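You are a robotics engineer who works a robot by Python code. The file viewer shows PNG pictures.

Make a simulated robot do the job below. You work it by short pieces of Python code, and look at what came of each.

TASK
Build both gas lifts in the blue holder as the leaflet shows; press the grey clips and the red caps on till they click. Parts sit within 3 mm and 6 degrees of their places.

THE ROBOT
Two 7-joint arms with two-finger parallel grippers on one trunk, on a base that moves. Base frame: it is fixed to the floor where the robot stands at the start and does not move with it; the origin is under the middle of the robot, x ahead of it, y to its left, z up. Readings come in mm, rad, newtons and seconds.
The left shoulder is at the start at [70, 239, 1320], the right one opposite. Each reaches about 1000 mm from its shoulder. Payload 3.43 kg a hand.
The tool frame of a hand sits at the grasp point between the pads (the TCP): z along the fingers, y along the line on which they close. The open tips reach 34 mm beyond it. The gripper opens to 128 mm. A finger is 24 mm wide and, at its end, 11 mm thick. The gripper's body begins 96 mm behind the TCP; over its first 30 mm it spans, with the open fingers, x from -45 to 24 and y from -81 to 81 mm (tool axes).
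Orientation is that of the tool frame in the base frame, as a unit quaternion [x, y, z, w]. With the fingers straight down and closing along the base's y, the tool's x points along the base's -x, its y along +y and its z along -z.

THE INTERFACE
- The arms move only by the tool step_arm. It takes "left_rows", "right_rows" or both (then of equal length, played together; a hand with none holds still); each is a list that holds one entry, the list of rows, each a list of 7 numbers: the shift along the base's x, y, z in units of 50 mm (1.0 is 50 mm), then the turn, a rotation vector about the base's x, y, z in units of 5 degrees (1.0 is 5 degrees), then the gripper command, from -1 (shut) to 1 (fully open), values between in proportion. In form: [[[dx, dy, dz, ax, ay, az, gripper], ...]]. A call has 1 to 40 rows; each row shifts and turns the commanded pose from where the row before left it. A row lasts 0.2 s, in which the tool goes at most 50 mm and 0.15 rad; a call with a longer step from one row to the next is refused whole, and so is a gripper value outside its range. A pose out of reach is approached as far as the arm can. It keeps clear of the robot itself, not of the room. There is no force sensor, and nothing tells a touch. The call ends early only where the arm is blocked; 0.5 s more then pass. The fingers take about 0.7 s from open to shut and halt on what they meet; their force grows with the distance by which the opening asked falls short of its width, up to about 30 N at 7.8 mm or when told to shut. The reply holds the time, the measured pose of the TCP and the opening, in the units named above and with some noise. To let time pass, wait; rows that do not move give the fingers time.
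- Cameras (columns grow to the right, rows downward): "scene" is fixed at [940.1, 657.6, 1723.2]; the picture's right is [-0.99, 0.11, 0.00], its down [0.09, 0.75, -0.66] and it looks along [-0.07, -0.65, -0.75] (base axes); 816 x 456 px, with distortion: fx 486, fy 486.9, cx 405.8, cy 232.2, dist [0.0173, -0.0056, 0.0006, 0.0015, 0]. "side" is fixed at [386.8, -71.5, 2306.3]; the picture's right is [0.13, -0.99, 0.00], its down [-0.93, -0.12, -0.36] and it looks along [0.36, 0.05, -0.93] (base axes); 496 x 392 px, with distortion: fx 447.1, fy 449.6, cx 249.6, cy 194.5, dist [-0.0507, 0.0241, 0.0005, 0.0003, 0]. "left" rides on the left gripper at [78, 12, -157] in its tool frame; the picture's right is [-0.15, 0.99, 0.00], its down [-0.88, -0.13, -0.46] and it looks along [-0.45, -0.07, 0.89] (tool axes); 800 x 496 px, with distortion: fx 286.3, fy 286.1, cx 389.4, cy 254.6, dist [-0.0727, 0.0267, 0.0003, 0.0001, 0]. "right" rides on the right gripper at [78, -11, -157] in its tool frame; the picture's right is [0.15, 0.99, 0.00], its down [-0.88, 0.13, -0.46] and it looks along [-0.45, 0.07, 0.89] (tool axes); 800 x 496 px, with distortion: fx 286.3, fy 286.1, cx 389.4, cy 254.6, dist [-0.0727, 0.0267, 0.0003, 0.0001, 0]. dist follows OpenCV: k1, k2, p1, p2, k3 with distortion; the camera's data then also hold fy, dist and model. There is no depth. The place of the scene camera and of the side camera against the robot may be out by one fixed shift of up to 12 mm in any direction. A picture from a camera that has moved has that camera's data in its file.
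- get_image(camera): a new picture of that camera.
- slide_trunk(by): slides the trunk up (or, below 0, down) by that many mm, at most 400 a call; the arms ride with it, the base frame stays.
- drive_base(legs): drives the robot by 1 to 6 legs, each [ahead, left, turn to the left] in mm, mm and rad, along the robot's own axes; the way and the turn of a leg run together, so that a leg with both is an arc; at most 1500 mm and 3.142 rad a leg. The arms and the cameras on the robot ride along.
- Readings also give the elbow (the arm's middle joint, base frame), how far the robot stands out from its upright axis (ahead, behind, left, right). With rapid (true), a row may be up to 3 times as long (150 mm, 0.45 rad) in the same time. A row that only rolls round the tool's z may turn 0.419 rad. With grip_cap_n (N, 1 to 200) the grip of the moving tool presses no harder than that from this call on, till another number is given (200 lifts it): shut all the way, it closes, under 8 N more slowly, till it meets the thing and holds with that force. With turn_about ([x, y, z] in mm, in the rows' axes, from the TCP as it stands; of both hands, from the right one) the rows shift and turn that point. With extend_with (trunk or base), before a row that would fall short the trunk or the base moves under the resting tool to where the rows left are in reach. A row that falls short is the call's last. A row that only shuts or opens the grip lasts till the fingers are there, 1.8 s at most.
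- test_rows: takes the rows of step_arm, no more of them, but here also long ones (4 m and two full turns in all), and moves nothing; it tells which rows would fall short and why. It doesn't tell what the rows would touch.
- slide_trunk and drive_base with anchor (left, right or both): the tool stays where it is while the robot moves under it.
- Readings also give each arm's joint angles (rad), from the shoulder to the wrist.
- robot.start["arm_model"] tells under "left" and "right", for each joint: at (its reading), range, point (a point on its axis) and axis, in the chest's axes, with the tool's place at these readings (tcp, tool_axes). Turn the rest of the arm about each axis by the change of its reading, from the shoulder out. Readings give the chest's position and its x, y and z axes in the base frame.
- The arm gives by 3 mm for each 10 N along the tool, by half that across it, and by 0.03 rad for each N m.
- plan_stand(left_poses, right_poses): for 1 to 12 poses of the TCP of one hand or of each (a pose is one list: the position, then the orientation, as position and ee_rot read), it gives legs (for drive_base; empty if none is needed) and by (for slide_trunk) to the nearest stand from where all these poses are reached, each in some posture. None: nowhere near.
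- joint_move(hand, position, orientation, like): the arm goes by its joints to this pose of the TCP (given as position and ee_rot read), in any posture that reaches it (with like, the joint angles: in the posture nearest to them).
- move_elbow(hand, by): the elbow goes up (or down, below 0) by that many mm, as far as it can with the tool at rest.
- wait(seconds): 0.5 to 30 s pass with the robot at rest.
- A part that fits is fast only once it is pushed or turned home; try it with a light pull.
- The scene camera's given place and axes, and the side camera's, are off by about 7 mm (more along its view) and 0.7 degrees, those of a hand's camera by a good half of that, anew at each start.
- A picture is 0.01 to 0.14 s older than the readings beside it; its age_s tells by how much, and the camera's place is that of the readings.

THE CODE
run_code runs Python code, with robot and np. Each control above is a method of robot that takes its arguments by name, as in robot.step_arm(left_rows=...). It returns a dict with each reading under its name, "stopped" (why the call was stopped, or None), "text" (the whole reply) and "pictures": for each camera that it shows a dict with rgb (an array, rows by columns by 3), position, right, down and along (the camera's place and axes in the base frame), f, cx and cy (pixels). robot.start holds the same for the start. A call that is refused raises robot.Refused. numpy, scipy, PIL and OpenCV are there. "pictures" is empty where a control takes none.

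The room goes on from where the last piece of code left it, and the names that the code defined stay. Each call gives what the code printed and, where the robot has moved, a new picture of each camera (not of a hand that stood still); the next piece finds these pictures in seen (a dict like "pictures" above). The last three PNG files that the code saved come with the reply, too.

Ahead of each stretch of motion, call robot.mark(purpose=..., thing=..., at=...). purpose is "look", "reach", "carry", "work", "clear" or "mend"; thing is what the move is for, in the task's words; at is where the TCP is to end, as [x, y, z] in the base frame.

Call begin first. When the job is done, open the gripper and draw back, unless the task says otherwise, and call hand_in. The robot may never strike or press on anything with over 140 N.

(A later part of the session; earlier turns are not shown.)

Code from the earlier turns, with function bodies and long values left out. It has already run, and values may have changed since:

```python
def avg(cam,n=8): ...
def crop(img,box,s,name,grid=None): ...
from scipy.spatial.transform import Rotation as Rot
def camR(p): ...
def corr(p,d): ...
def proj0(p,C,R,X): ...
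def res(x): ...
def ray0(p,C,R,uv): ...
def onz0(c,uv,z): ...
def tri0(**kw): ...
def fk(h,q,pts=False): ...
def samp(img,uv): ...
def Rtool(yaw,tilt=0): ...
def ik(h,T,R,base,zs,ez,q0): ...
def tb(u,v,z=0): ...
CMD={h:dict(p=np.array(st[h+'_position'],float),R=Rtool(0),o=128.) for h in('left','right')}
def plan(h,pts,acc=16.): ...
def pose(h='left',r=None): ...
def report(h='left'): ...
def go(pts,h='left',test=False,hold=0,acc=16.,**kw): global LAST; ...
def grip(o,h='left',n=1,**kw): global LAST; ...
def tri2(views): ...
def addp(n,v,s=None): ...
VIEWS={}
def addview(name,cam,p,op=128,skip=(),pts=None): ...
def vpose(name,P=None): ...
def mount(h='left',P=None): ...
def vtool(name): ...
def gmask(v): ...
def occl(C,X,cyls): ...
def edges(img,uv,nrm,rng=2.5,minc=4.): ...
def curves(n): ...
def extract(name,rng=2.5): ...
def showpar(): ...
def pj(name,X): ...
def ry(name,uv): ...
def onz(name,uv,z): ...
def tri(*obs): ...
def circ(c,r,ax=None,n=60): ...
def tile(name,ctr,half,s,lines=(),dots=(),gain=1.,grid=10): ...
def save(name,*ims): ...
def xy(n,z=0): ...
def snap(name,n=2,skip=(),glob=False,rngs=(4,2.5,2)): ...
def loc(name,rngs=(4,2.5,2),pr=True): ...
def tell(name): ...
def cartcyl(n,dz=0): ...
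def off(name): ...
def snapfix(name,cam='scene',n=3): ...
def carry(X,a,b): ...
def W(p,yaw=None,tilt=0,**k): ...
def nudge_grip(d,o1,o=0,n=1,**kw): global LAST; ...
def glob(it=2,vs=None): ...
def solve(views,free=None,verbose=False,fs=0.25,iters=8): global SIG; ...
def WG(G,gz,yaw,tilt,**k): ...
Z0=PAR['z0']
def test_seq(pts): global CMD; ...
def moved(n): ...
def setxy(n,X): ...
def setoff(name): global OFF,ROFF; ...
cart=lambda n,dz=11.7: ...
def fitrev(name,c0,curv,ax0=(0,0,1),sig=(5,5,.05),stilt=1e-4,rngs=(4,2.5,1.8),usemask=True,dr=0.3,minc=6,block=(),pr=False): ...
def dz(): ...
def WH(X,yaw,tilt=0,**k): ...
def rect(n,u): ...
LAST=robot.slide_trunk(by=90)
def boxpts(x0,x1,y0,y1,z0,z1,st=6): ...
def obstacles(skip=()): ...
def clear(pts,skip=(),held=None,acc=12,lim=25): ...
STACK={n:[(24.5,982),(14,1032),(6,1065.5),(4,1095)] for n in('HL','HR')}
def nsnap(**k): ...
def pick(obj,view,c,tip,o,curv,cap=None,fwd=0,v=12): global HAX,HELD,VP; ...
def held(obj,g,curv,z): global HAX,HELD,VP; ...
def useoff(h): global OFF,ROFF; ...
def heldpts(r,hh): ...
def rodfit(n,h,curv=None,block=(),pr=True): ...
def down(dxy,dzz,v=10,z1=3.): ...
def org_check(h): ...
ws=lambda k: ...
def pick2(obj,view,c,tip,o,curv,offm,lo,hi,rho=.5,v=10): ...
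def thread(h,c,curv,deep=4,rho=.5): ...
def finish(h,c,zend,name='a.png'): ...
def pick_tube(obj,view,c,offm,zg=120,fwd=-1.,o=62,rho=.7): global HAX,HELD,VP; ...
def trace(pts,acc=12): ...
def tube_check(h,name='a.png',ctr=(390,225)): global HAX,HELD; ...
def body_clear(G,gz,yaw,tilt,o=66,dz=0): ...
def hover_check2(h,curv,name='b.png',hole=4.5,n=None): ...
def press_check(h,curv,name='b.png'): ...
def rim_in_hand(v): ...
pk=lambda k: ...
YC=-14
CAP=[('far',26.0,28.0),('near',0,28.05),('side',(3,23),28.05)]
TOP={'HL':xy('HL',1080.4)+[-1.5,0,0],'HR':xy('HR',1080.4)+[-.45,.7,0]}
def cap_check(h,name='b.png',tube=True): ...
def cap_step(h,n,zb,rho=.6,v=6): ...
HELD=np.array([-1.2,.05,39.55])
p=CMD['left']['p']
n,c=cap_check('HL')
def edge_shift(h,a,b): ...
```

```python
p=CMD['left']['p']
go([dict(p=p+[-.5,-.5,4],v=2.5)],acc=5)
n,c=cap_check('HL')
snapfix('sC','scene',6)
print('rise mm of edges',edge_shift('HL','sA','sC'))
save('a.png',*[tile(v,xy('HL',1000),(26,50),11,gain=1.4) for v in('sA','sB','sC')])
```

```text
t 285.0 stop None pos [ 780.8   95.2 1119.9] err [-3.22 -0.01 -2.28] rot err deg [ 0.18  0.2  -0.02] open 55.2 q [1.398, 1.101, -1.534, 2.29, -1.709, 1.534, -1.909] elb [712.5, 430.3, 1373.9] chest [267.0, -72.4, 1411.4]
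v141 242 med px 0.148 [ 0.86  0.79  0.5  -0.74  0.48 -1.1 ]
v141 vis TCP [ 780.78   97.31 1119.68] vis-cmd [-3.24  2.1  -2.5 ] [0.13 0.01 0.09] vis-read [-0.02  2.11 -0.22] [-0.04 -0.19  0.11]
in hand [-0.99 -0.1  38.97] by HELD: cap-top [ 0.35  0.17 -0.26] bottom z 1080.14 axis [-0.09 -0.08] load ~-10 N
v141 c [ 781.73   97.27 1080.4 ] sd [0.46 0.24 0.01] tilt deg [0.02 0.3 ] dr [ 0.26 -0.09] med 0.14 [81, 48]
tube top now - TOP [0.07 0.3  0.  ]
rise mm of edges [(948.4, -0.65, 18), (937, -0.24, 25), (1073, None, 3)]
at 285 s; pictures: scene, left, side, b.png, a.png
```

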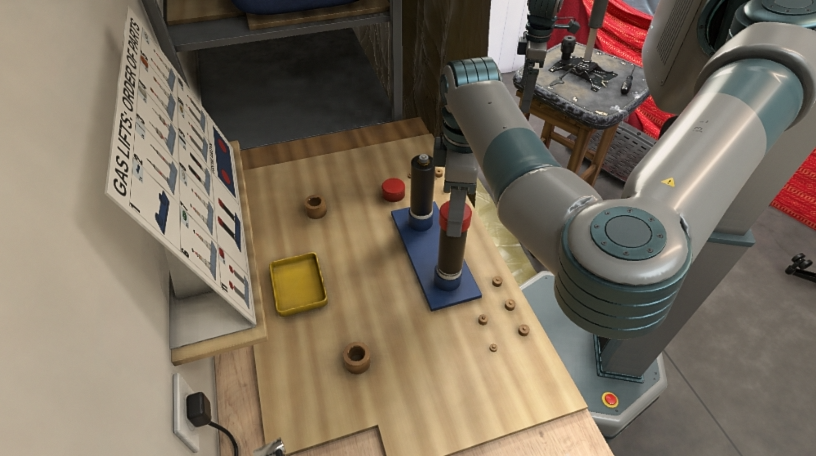

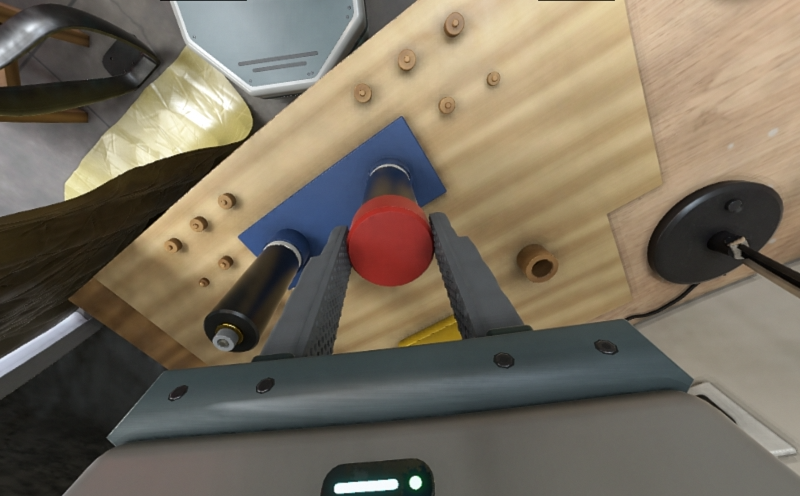

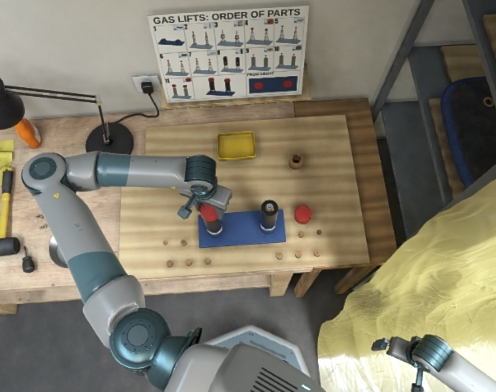

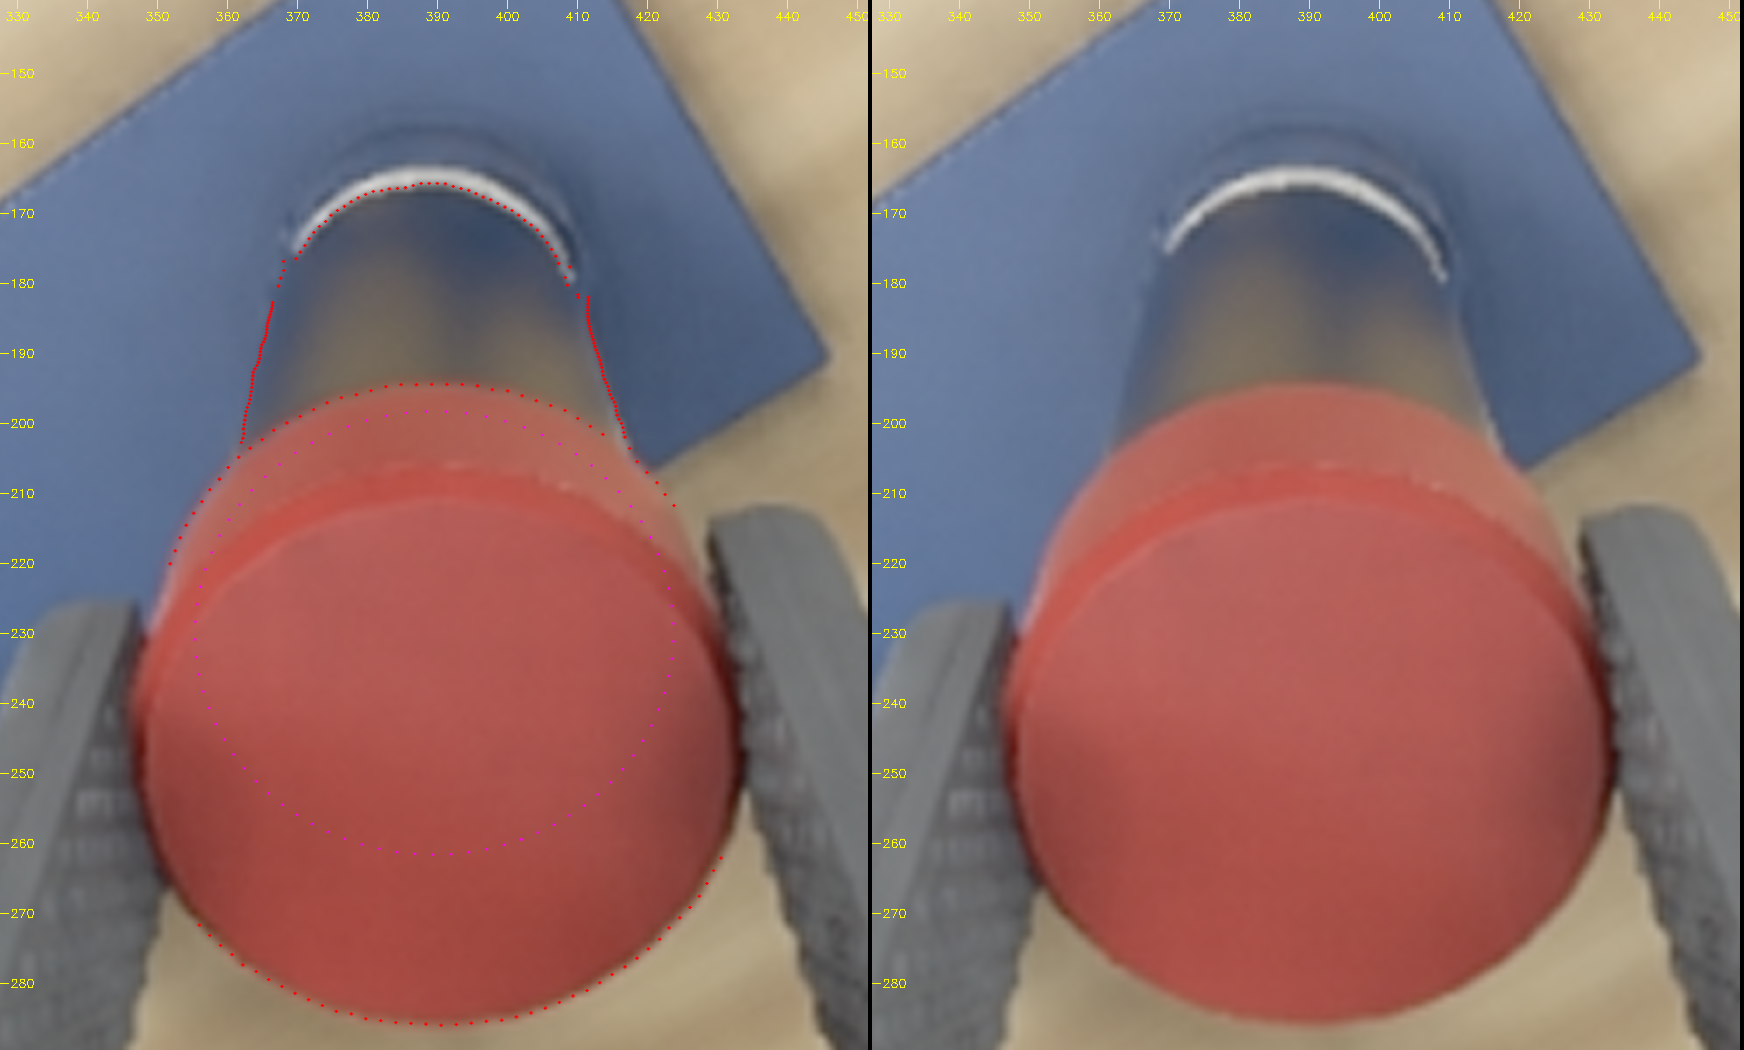

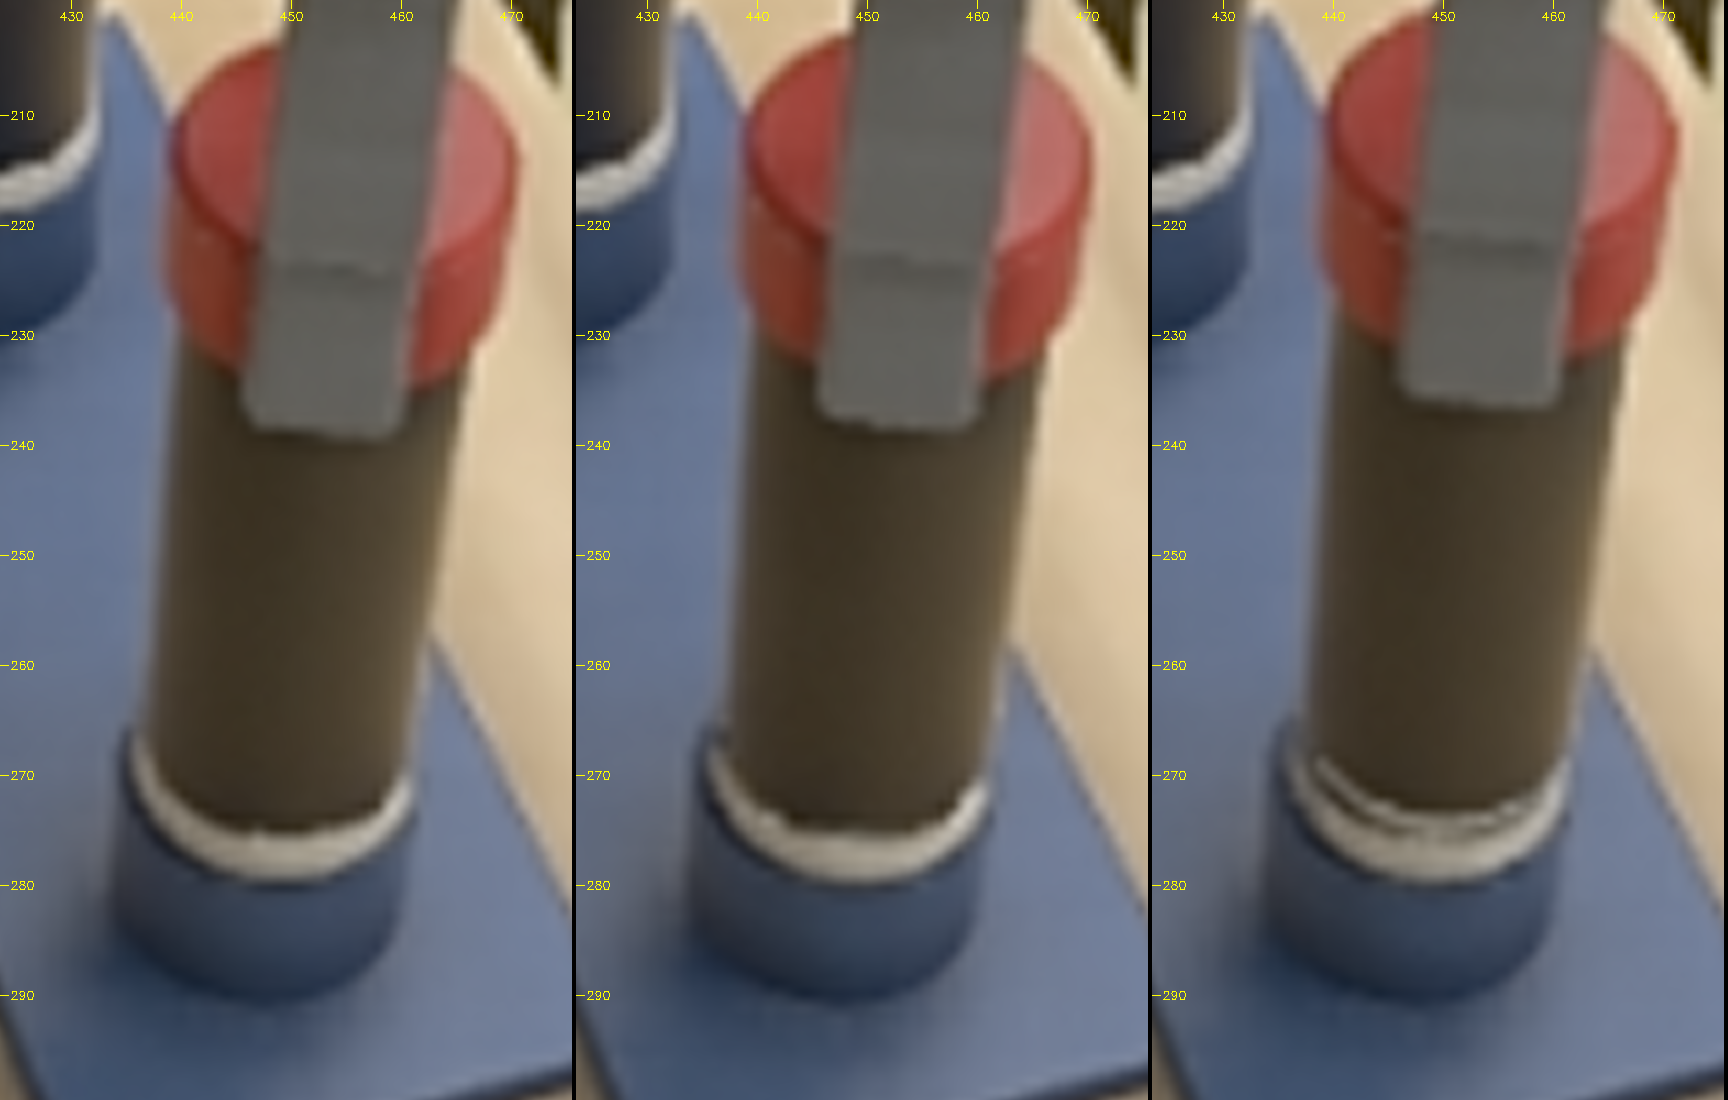

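```python
p=CMD['left']['p']
go([dict(p=p+[.8,.3,-11.8],v=3)],acc=5)
n,c=cap_check('HL')
snapfix('sD','scene',6)
save('a.png',*[tile(v,xy('HL',1000),(26,50),11,gain=1.4) for v in('sA','sD')])
STACK['HL']=[(25,1080.5),(28.2,1100)]
OFF=np.array([-2.4,1.3,-.3]); ROFF=Rot.from_rotvec(np.radians([.1,.1,.12])).as_matrix()
p=CMD['left']['p']; s=xy('capR',968)
for YC2 in(-14,-22):
    pts=[dict(p=p+[0,0,42],v=22,r=16),W([850,-60,1160],YC2,0,v=46,r=50),W(s+[4,0,150],YC2,0,v=44,r=45),W(s+[1,0,70],YC2,v=40,r=20),W(s,YC2,v=30)]
    o_=CMD['left']['o']; CMD['left']['o']=74; LAST['left_opening']=74
    clear(pts+[W(s-[0,0,38],YC2,v=12)],skip=('capR',),lim=40); go(pts,acc=12,test=True); CMD['left']['o']=o_; LAST['left_opening']=55.3
```

```text
t 286.1 stop None pos [ 781.3   97.4 1112.4] err [-3.52  1.89  2.02] rot err deg [ 0.16  0.09 -0.02] open 55.2 q [1.382, 1.101, -1.539, 2.281, -1.726, 1.524, -1.916] elb [710.3, 427.7, 1370.2] chest [265.8, -72.9, 1411.7]
v142 243 med px 0.184 [-0.06 -0.09  0.85 -0.07  1.1   0.56]
v142 vis TCP [ 781.86   97.21 1112.47] vis-cmd [-2.96  1.69  2.09] [0.15 0.01 0.08] vis-read [ 0.56 -0.19  0.07] [-0.02 -0.08  0.09]
in hand [-0.98 -0.11 38.96] by HELD: cap-top [ 1.43  0.07 -7.48] bottom z 1072.92 axis [-0.09 -0.1 ] load ~6 N
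v142 c [ 782.17   97.38 1080.4 ] sd [0.46 0.25 0.01] tilt deg [0.1  0.26] dr [ 0.11 -0.03] med 0.1 [83, 45]
tube top now - TOP [0.5  0.42 0.  ]
19 rows; clearances {('fing', 'HL0'): (11.9, 0), ('fing', 'HL1'): (4.9, 2), ('fing', 'HR0'): (27.8, 8), ('fing', 'HR2'): (26.5, 6), ('fing', 'HR3'): (23.7, 6), ('fing', 'HR1'): (34.4, 7), ('body', 'HR0'): (27.6, 19), ('fing', 'p10'): (22.9, 19), ('body', 'HR2'): (36.5, 19), ('body', 'HR1'): (36.5, 19)}
16 every row is in reach
19 rows; clearances {('fing', 'HL0'): (11.9, 0), ('fing', 'HL1'): (4.9, 2), ('fing', 'HR0'): (31.7, 8), ('fing', 'HR1'): (34.0, 7), ('fing', 'HR2'): (25.8, 7), ('fing', 'HR3'): (23.5, 6), ('body', 'HR0'): (21.4, 18), ('fing', 'p10'): (19.9, 19), ('body', 'HR1'): (34.4, 17), ('body', 'HR2'): (35.6, 19)}
16 every row is in reach
at 286 s; pictures: scene, left, side, b.png, a.png
```

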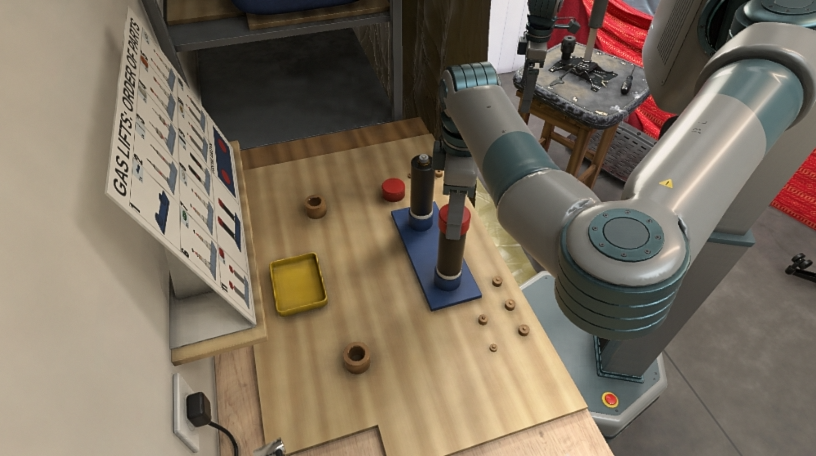

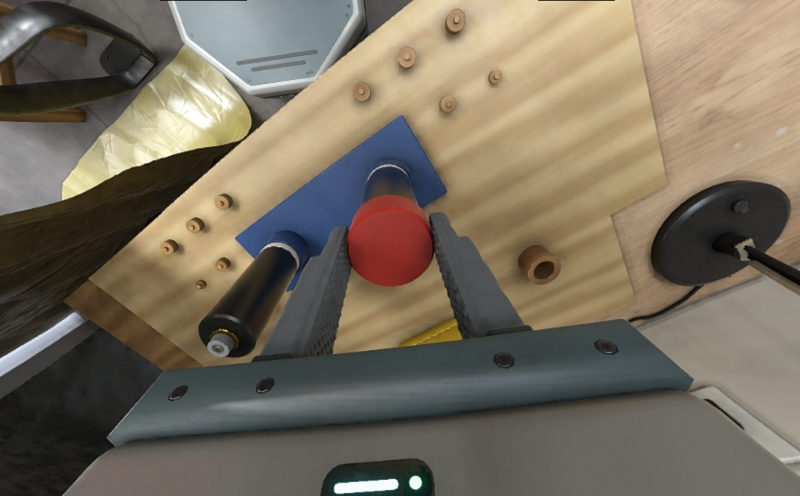

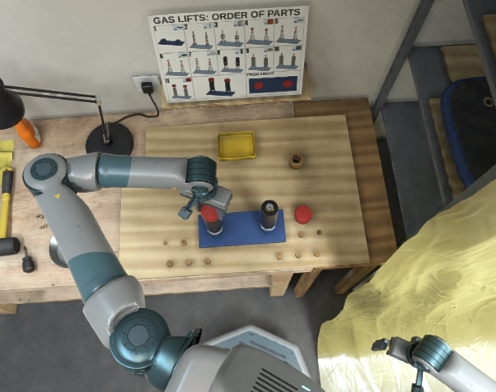

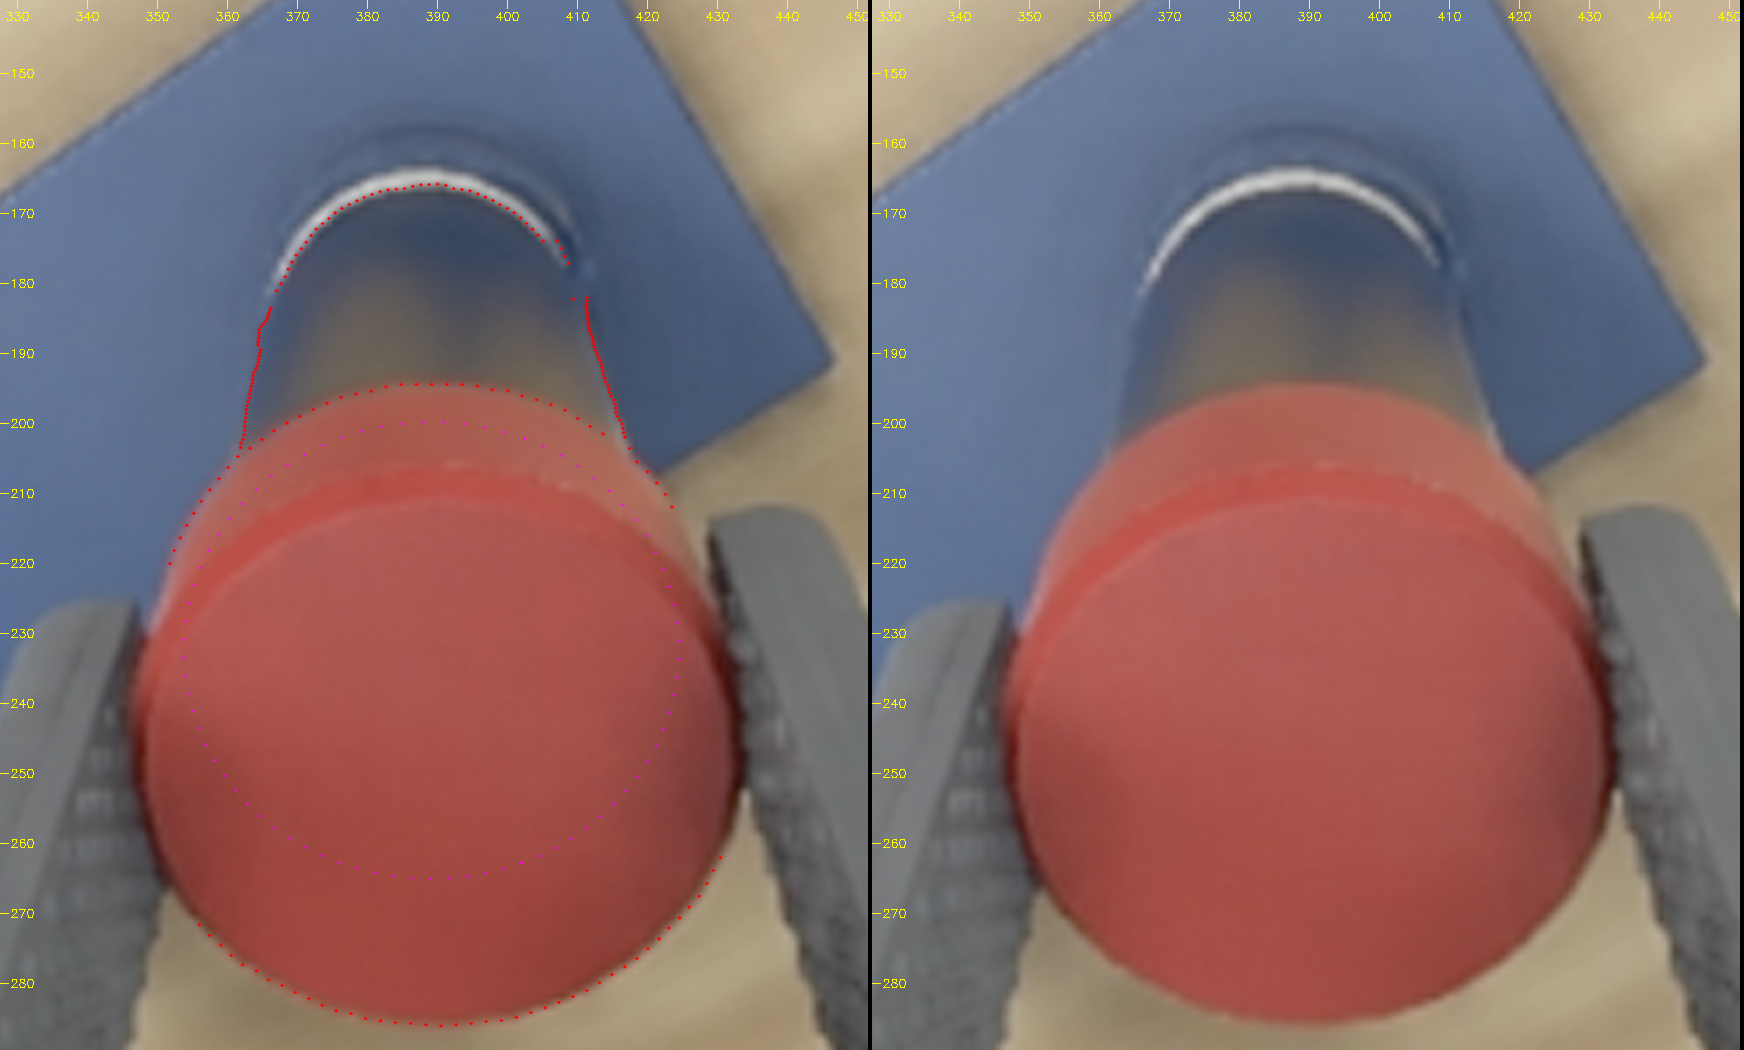

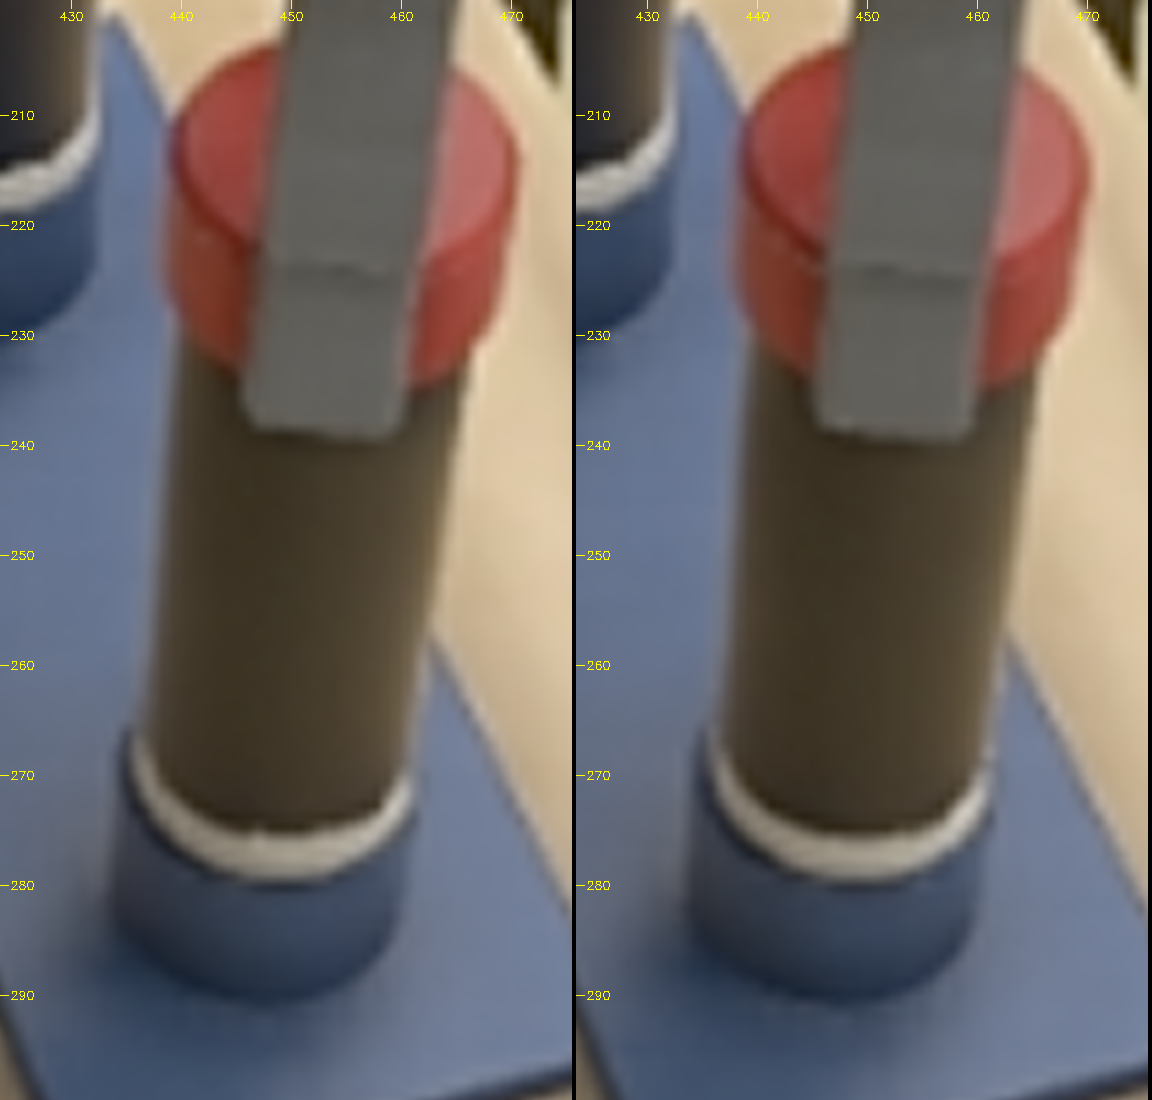

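```python
print(CMD['left'], OFF, HELD)
p=CMD['left']['p']; s=xy('capR',968)
pts=[dict(p=p+[0,0,50],v=22,r=14),W([850,-60,1160],-14,0,v=46,r=50),W(s+[4,0,150],-14,0,v=44,r=45),W(s+[1,0,70],-14,v=40,r=20),W(s,-14,v=30)]
print(s)
try:
    print(clear(pts))
except Exception as e: print('err',e)
```

```text
{'p': array([ 784.82,   95.51, 1110.38]), 'R': array([[-0.97,  0.24,  0.  ],
       [ 0.24,  0.97, -0.  ],
       [-0.  , -0.  , -1.  ]]), 'o': 0} [-2.4  1.3 -0.3] [-1.2   0.05 39.55]
[ 867.88 -179.72  968.  ]
16 rows; clearances {('fing', 'HL0'): (-5.5, 0), ('fing', 'HL1'): (-25.0, 0), ('fing', 'capR'): (15.6, 16)}
None
at 286 s; pictures: none, as the robot has not moved
```

```python
robot.mark(purpose='clear',thing='left red cap',at=[783,97,1162])
r=grip(74)
print(clear(pts))
print(go(pts,acc=12,test=True))
```

```text
t 286.7 stop None pos [ 781.4   97.4 1110.6] err [-3.42  1.89  0.22] rot err deg [ 0.18  0.2  -0.02] open 74.1 q [1.377, 1.101, -1.541, 2.279, -1.731, 1.52, -1.918] elb [715.2, 429.3, 1370.2] chest [266.2, -72.7, 1411.6]
16 rows; clearances {('fing', 'HL0'): (11.9, 0), ('fing', 'HL1'): (7.4, 2), ('fing', 'capR'): (18.0, 16)}
None
16 every row is in reach
None
at 287 s; pictures: scene, left, side
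```

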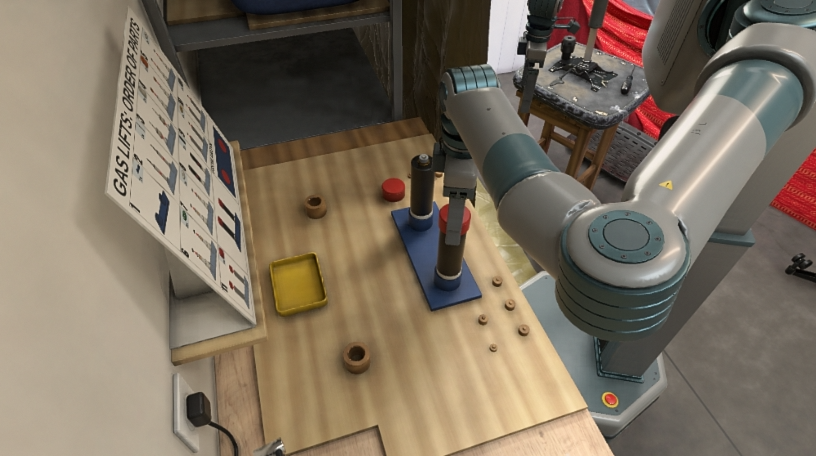

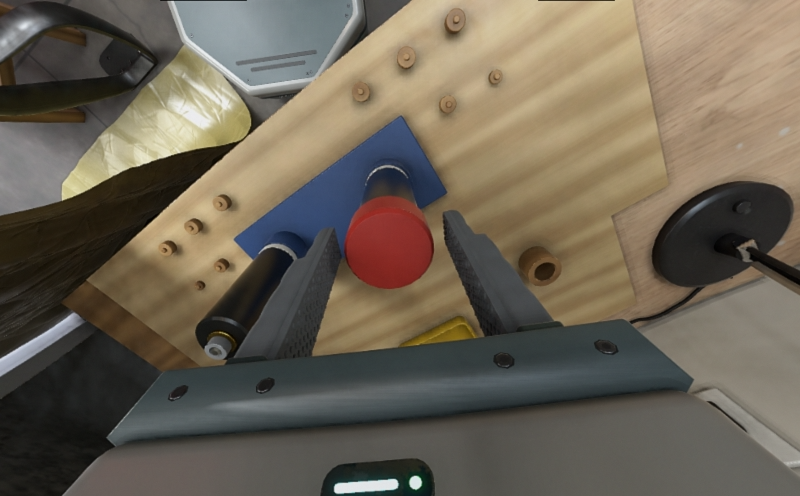

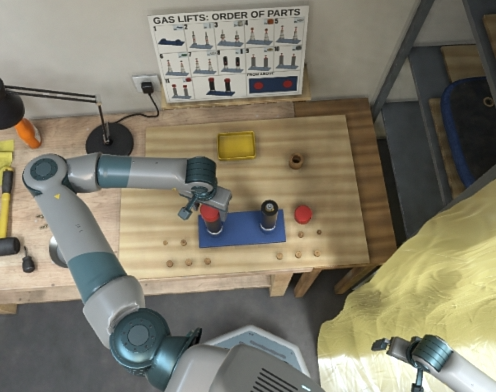

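```python
p=CMD['left']['p']; s=xy('capR',968)
pts=[dict(p=p+[-1,0.5,56],v=22,r=14),W([850,-60,1162],-14,0,v=46,r=50),W(s+[4,0,150],-14,0,v=44,r=45),W(s+[1,0,70],-14,v=40,r=20),W(s,-14,v=30)]
clear(pts)
robot.mark(purpose='reach',thing='right red cap',at=[float(a) for a in xy('capR',929)])
r=go(pts,acc=12)
n=nsnap(); c,a,d=fitrev(n,xy('capR',Z0),CAP,pr=True)
print(n,c,a,d)
```

```text
16 rows; clearances {('fing', 'HL0'): (12.0, 0), ('fing', 'HL1'): (8.3, 2), ('fing', 'capR'): (18.0, 16)}
t 291.0 stop None pos [ 867.6 -180.1  966.7] err [-2.68  0.92 -1.6 ] rot err deg [0.1  0.1  0.11] open 74.1 q [1.246, 0.37, -1.637, 1.531, -1.873, 1.377, -1.897] elb [803.4, 146.1, 1278.4] chest [266.8, -73.5, 1411.5]
v143 214 med px 0.146 [ 0.9   0.18  1.13 -0.38  0.74 -0.79]
v143 vis TCP [ 868.6  -179.43  968.08] vis-cmd [-1.68  1.59 -0.22] [0.05 0.11 0.09] vis-read [1.   0.67 1.38] [-0.05  0.01 -0.02]
v143 c [ 868.02 -179.92  889.52] sd [0.14 0.11 0.05] tilt deg [-0. -0.] dr [-0.03  0.23 -0.07] med 0.18 [71, 44, 12]
v143 [ 868.02 -179.92  889.52] [-0. -0.  1.] [[388.69 257.48]
 [390.54 257.46]
 [392.39 257.3 ]
 [394.17 256.67]
 [395.99 256.44]
 [397.8  256.14]
 [399.6  255.76]
 [401.24 254.88]
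 [402.9  254.13]
 [404.66 253.62]
 [406.25 252.75]
 [408.1  252.32]
 [409.28 250.76]
 [410.87 249.9 ]
 [412.19 248.66]
 [413.37 247.28]
 [414.48 245.88]
 [416.8  245.64]
 [418.1  244.34]
 [418.07 242.01]
 [419.02 240.53]
 [421.53 240.01]
 [420.58 237.4 ]
 [421.56 235.94]
 [422.34 234.38]
 [422.56 232.6 ]
 [423.17 230.98]
 [423.46 229.26]
 [424.04 227.61]
 [424.11 225.86]
 [424.07 224.11]
 [424.01 222.37]
 [423.93 220.64]
 [423.67 218.92]
 [423.48 217.19]
 [352.5  213.46]
 [352.23 215.31]
 [352.27 217.19]
 [351.99 218.99]
 [351.61 220.78]
 [351.5  222.61]
 [351.68 224.42]
 [352.11 226.19]
 [352.24 227.99]
 [352.51 229.77]
 [352.93 231.52]
 [353.39 233.26]
 [354.34 234.82]
 [354.98 236.49]
 [355.73 238.11]
 [356.47 239.76]
 [357.43 241.29]
 [358.58 242.68]
 [359.76 244.04]
 [360.96 245.38]
 [362.23 246.66]
 [363.53 247.92]
 [364.98 249.  ]
 [366.26 250.32]
 [367.8  251.29]
 [369.38 252.21]
 [370.95 253.16]
 [372.54 254.09]
 [374.29 254.66]
 [376.04 255.22]
 [377.89 255.44]
 [379.72 255.58]
 [381.53 255.72]
 [383.31 255.99]
 [384.99 257.42]
 [386.84 257.51]
 [418.5  200.26]
 [419.03 196.22]
 [418.02 194.74]
 [417.02 193.27]
 [415.83 191.92]
 [414.79 190.44]
 [413.5  189.17]
 [412.17 187.94]
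 [410.85 186.69]
 [409.38 185.6 ]
 [407.8  184.66]
 [406.22 183.72]
 [404.63 182.79]
 [403.05 181.78]
 [401.23 181.33]
 [399.51 180.59]
 [397.74 180.  ]
 [395.89 179.66]
 [394.02 179.5 ]
 [392.17 179.27]
 [390.31 179.08]
 [388.44 179.  ]
 [386.57 179.2 ]
 [384.7  179.24]
 [382.85 179.48]
 [381.05 180.03]
 [379.24 180.44]
 [377.43 180.85]
 [375.72 181.56]
 [374.09 182.43]
 [372.46 183.27]
 [370.78 184.  ]
 [369.31 185.08]
 [367.77 186.04]
 [366.37 187.18]
 [365.01 188.36]
 [363.94 189.81]
 [362.64 191.02]
 [361.37 192.27]
 [360.31 193.69]
 [359.44 195.22]
 [358.66 196.78]
 [357.94 198.36]
 [357.6  200.08]
 [356.59 202.7 ]
 [356.13 203.9 ]
 [355.75 205.16]
 [355.12 206.38]
 [354.5  207.63]
 [354.06 208.99]
 [353.61 210.39]
 [420.1  202.62]
 [420.94 203.69]
 [421.48 204.89]
 [422.12 206.1 ]
 [422.65 207.39]]
at 291 s; pictures: scene, left, side
```

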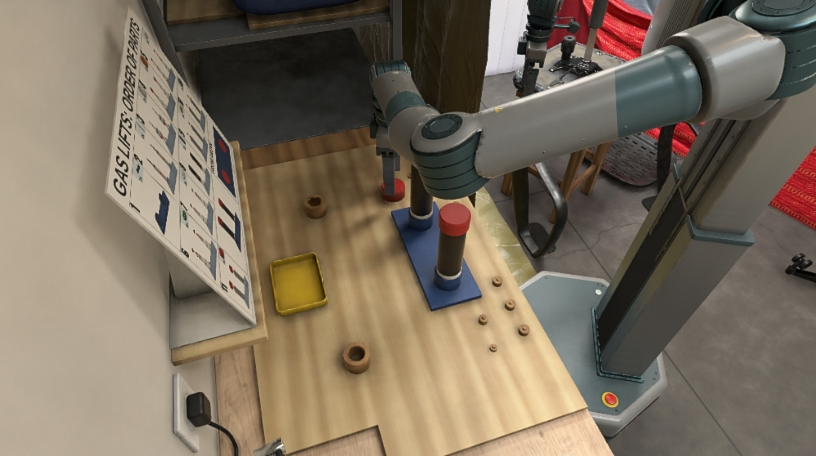

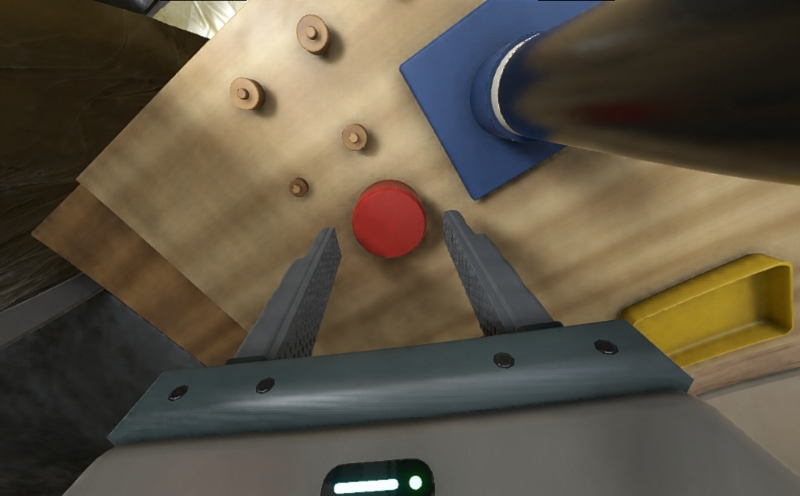

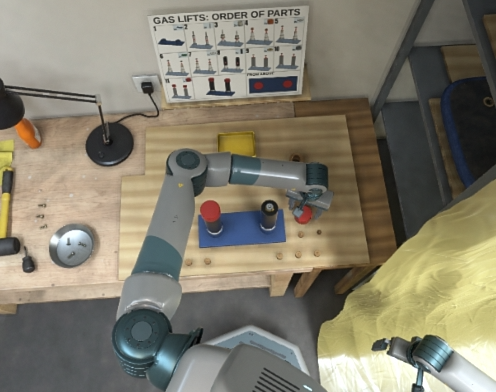

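```python
T,R=vtool(n)
print(T,R)
clear([W([868,-180,929],-14,v=14)],lim=40)
```

```text
[ 868.6  -179.43  968.08] [[-0.97  0.24 -0.  ]
 [ 0.24  0.97 -0.  ]
 [-0.   -0.   -1.  ]]
4 rows; clearances {('fing', 'capR'): (8.7, 4), ('body', 'HR0'): (27.2, 4), ('fing', 'p10'): (22.9, 4), ('body', 'HR2'): (36.6, 4), ('body', 'HR1'): (36.4, 4)}
at 291 s; pictures: none, as the robot has not moved
```

```python
res=pick2('capR',n,c+1.3*R[:,0],5.5,68,CAP,np.array([-2.3,1.1,.3]),3.2,8,v=14)
print(HELD, CMD['left'])
```

```text
t 292.7 stop None pos [ 865.7 -178.4  929. ] err [-3.05  2.55  0.02] rot err deg [0.24 0.31 0.11] open 68.3 q [1.197, 0.351, -1.658, 1.471, -1.906, 1.33, -1.922] elb [796.4, 139.1, 1257.6] chest [266.7, -73.5, 1411.5]
v144 217 med px 0.167 [ 0.48 -0.33 -0.05  1.01  0.61 -1.83]
v144 vis TCP [ 867.05 -178.44  929.61] vis-cmd [-1.7   2.51  0.63] [0.31 0.24 0.08] vis-read [ 1.35 -0.04  0.61] [ 0.06 -0.07 -0.03]
part in tool before closing [-1.34 -1.18 40.08]
t 293.8 stop None pos [ 865.4 -178.7  928.8] err [-3.35  2.25 -0.18] rot err deg [-0.03  0.    0.11] open 55.8 q [1.196, 0.353, -1.66, 1.477, -1.911, 1.326, -1.916] elb [800.0, 146.0, 1256.9] chest [266.8, -73.6, 1411.5]
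v145 164 med px 0.166 [ 0.59  0.13  0.54 -0.37 -0.26 -0.3 ]
v145 vis TCP [ 866.71 -178.63  929.19] vis-cmd [-2.04  2.32  0.21] [0.04 0.12 0.15] vis-read [1.31 0.07 0.39] [0.07 0.12 0.04]
v145 c [ 867.99 -178.99  889.52] sd [0.2  0.1  0.05] tilt deg [0. 0.] dr [0.17 0.15 0.09] med 0.08 [42, 43, 3]
HELD [-1.33 -0.01 39.67]
[-1.33 -0.01 39.67] {'p': array([ 868.75, -180.95,  928.98]), 'R': array([[-0.97,  0.24,  0.  ],
       [ 0.24,  0.97, -0.  ],
       [-0.  , -0.  , -1.  ]]), 'o': 0}
at 294 s; pictures: scene, left, side, a.png
```

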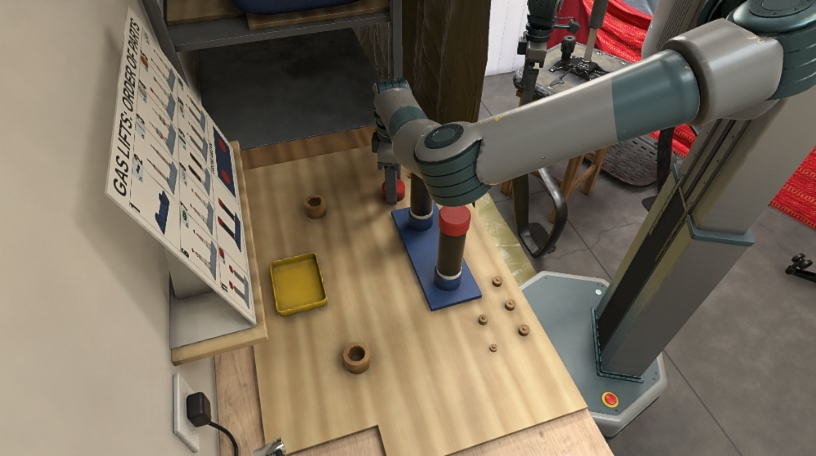

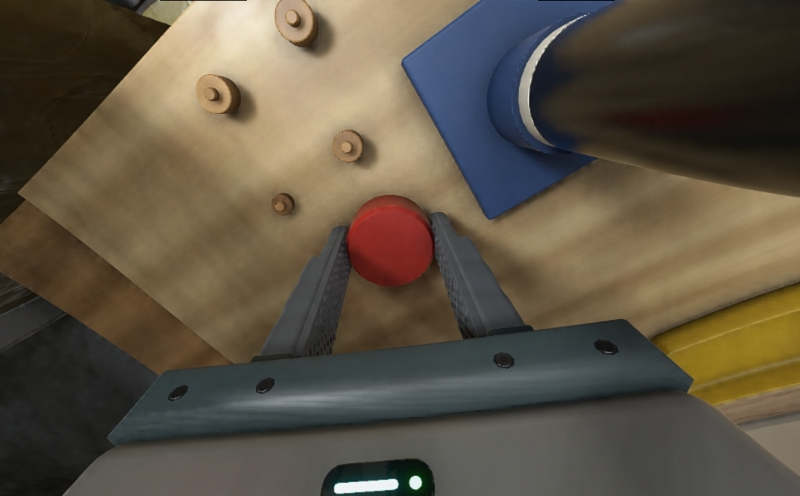

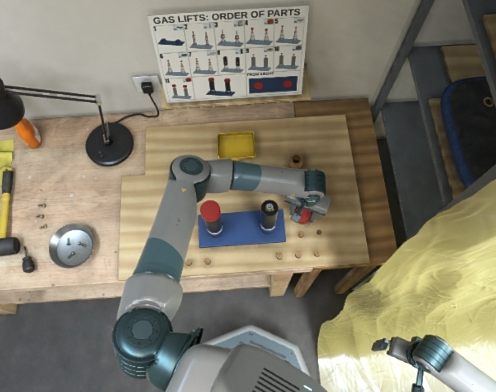

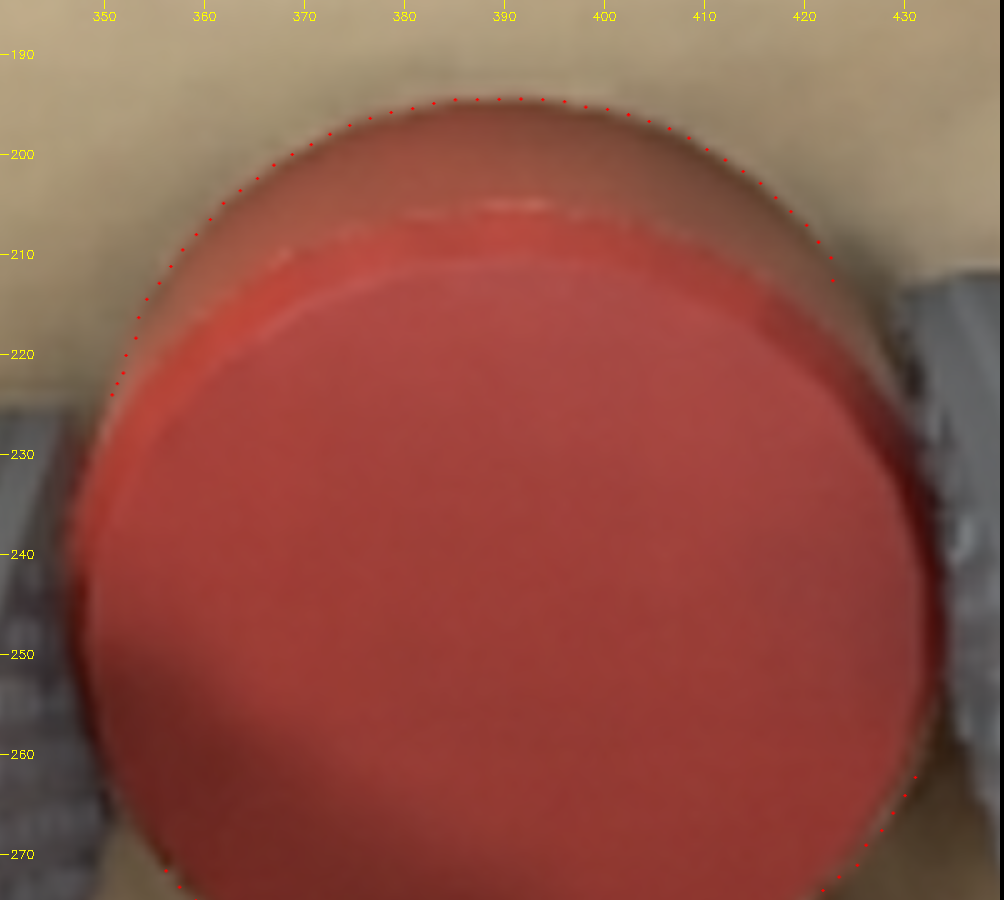

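```python
useoff('HR'); t=TOP['HR']; print(t,OFF)
p=CMD['left']['p']
pts=[dict(p=p+[0,0,165],v=36,r=55),WH(t+[29,-62,44],YC,v=38,r=26),WH(t+[1.5,-3,44],YC,v=24,r=14),WH(t+[0,0,23],YC,v=12)]
clear(pts,held=heldpts(28.1,26.3),skip=('capR',),lim=35)
go(pts,acc=12,test=True)
```

```text
[ 815.71  -69.3  1080.4 ] [-2.5  2.   1. ]
14 rows; clearances {('fing', 'p10'): (28.7, 0), ('body', 'HR0'): (26.9, 0), ('held', 'p9'): (28.2, 0), ('fing', 'HR0'): (26.1, 14), ('fing', 'HR3'): (26.0, 14), ('held', 'HR2'): (21.5, 14), ('held', 'HR3'): (24.7, 14), ('fing', 'HR2'): (23.4, 14), ('held', 'HR0'): (23.0, 14), ('held', 'HR1'): (25.1, 14), ('fing', 'HR1'): (27.6, 14)}
14 every row is in reach
at 294 s; pictures: scene, side
```

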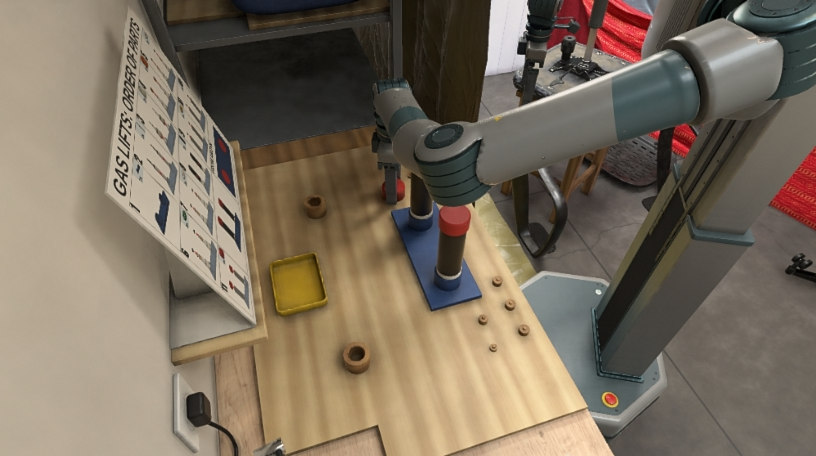

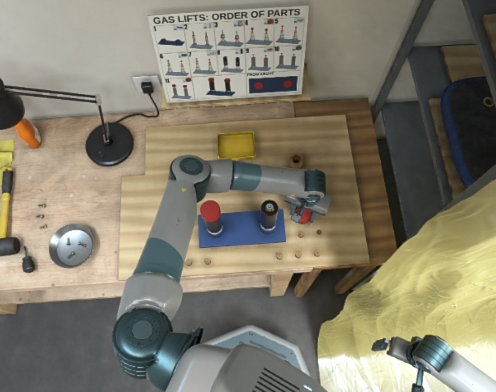

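```python
robot.mark(purpose='carry',thing='right red cap',at=[814.5,-69.0,1114.0])
r=go(pts,acc=12)
n,c=cap_check('HR')
```

```text
t 297.1 stop None pos [ 814.1  -69.8 1142.6] err [-2.83  1.17  0.53] rot err deg [ 0.04 -0.02 -0.14] open 55.8 q [1.464, 0.675, -1.524, 2.046, -1.655, 1.59, -1.731] elb [806.2, 271.2, 1375.4] chest [268.5, -73.0, 1411.2]
v146 204 med px 0.134 [ 0.38  0.7   0.64  0.09  0.27 -0.78]
v146 vis TCP [ 813.4   -68.37 1142.89] vis-cmd [-3.53  2.6   0.82] [ 0.13  0.07 -0.15] vis-read [-0.7   1.43  0.29] [ 0.09  0.09 -0.01]
in hand [-1.02  0.03 39.1 ] by HELD: cap-top [-1.02  0.57 22.82] bottom z 1103.22 axis [-0.01  0.04] load ~-1 N
v146 c [ 815.55  -69.12 1080.4 ] sd [0.18 0.22 0.01] tilt deg [0.01 0.07] dr [ 0.13 -0.01 -0.02] med 0.12 [69, 49, 12]
tube top now - TOP [-0.17  0.17  0.  ]
at 297 s; pictures: scene, left, side, b.png
```

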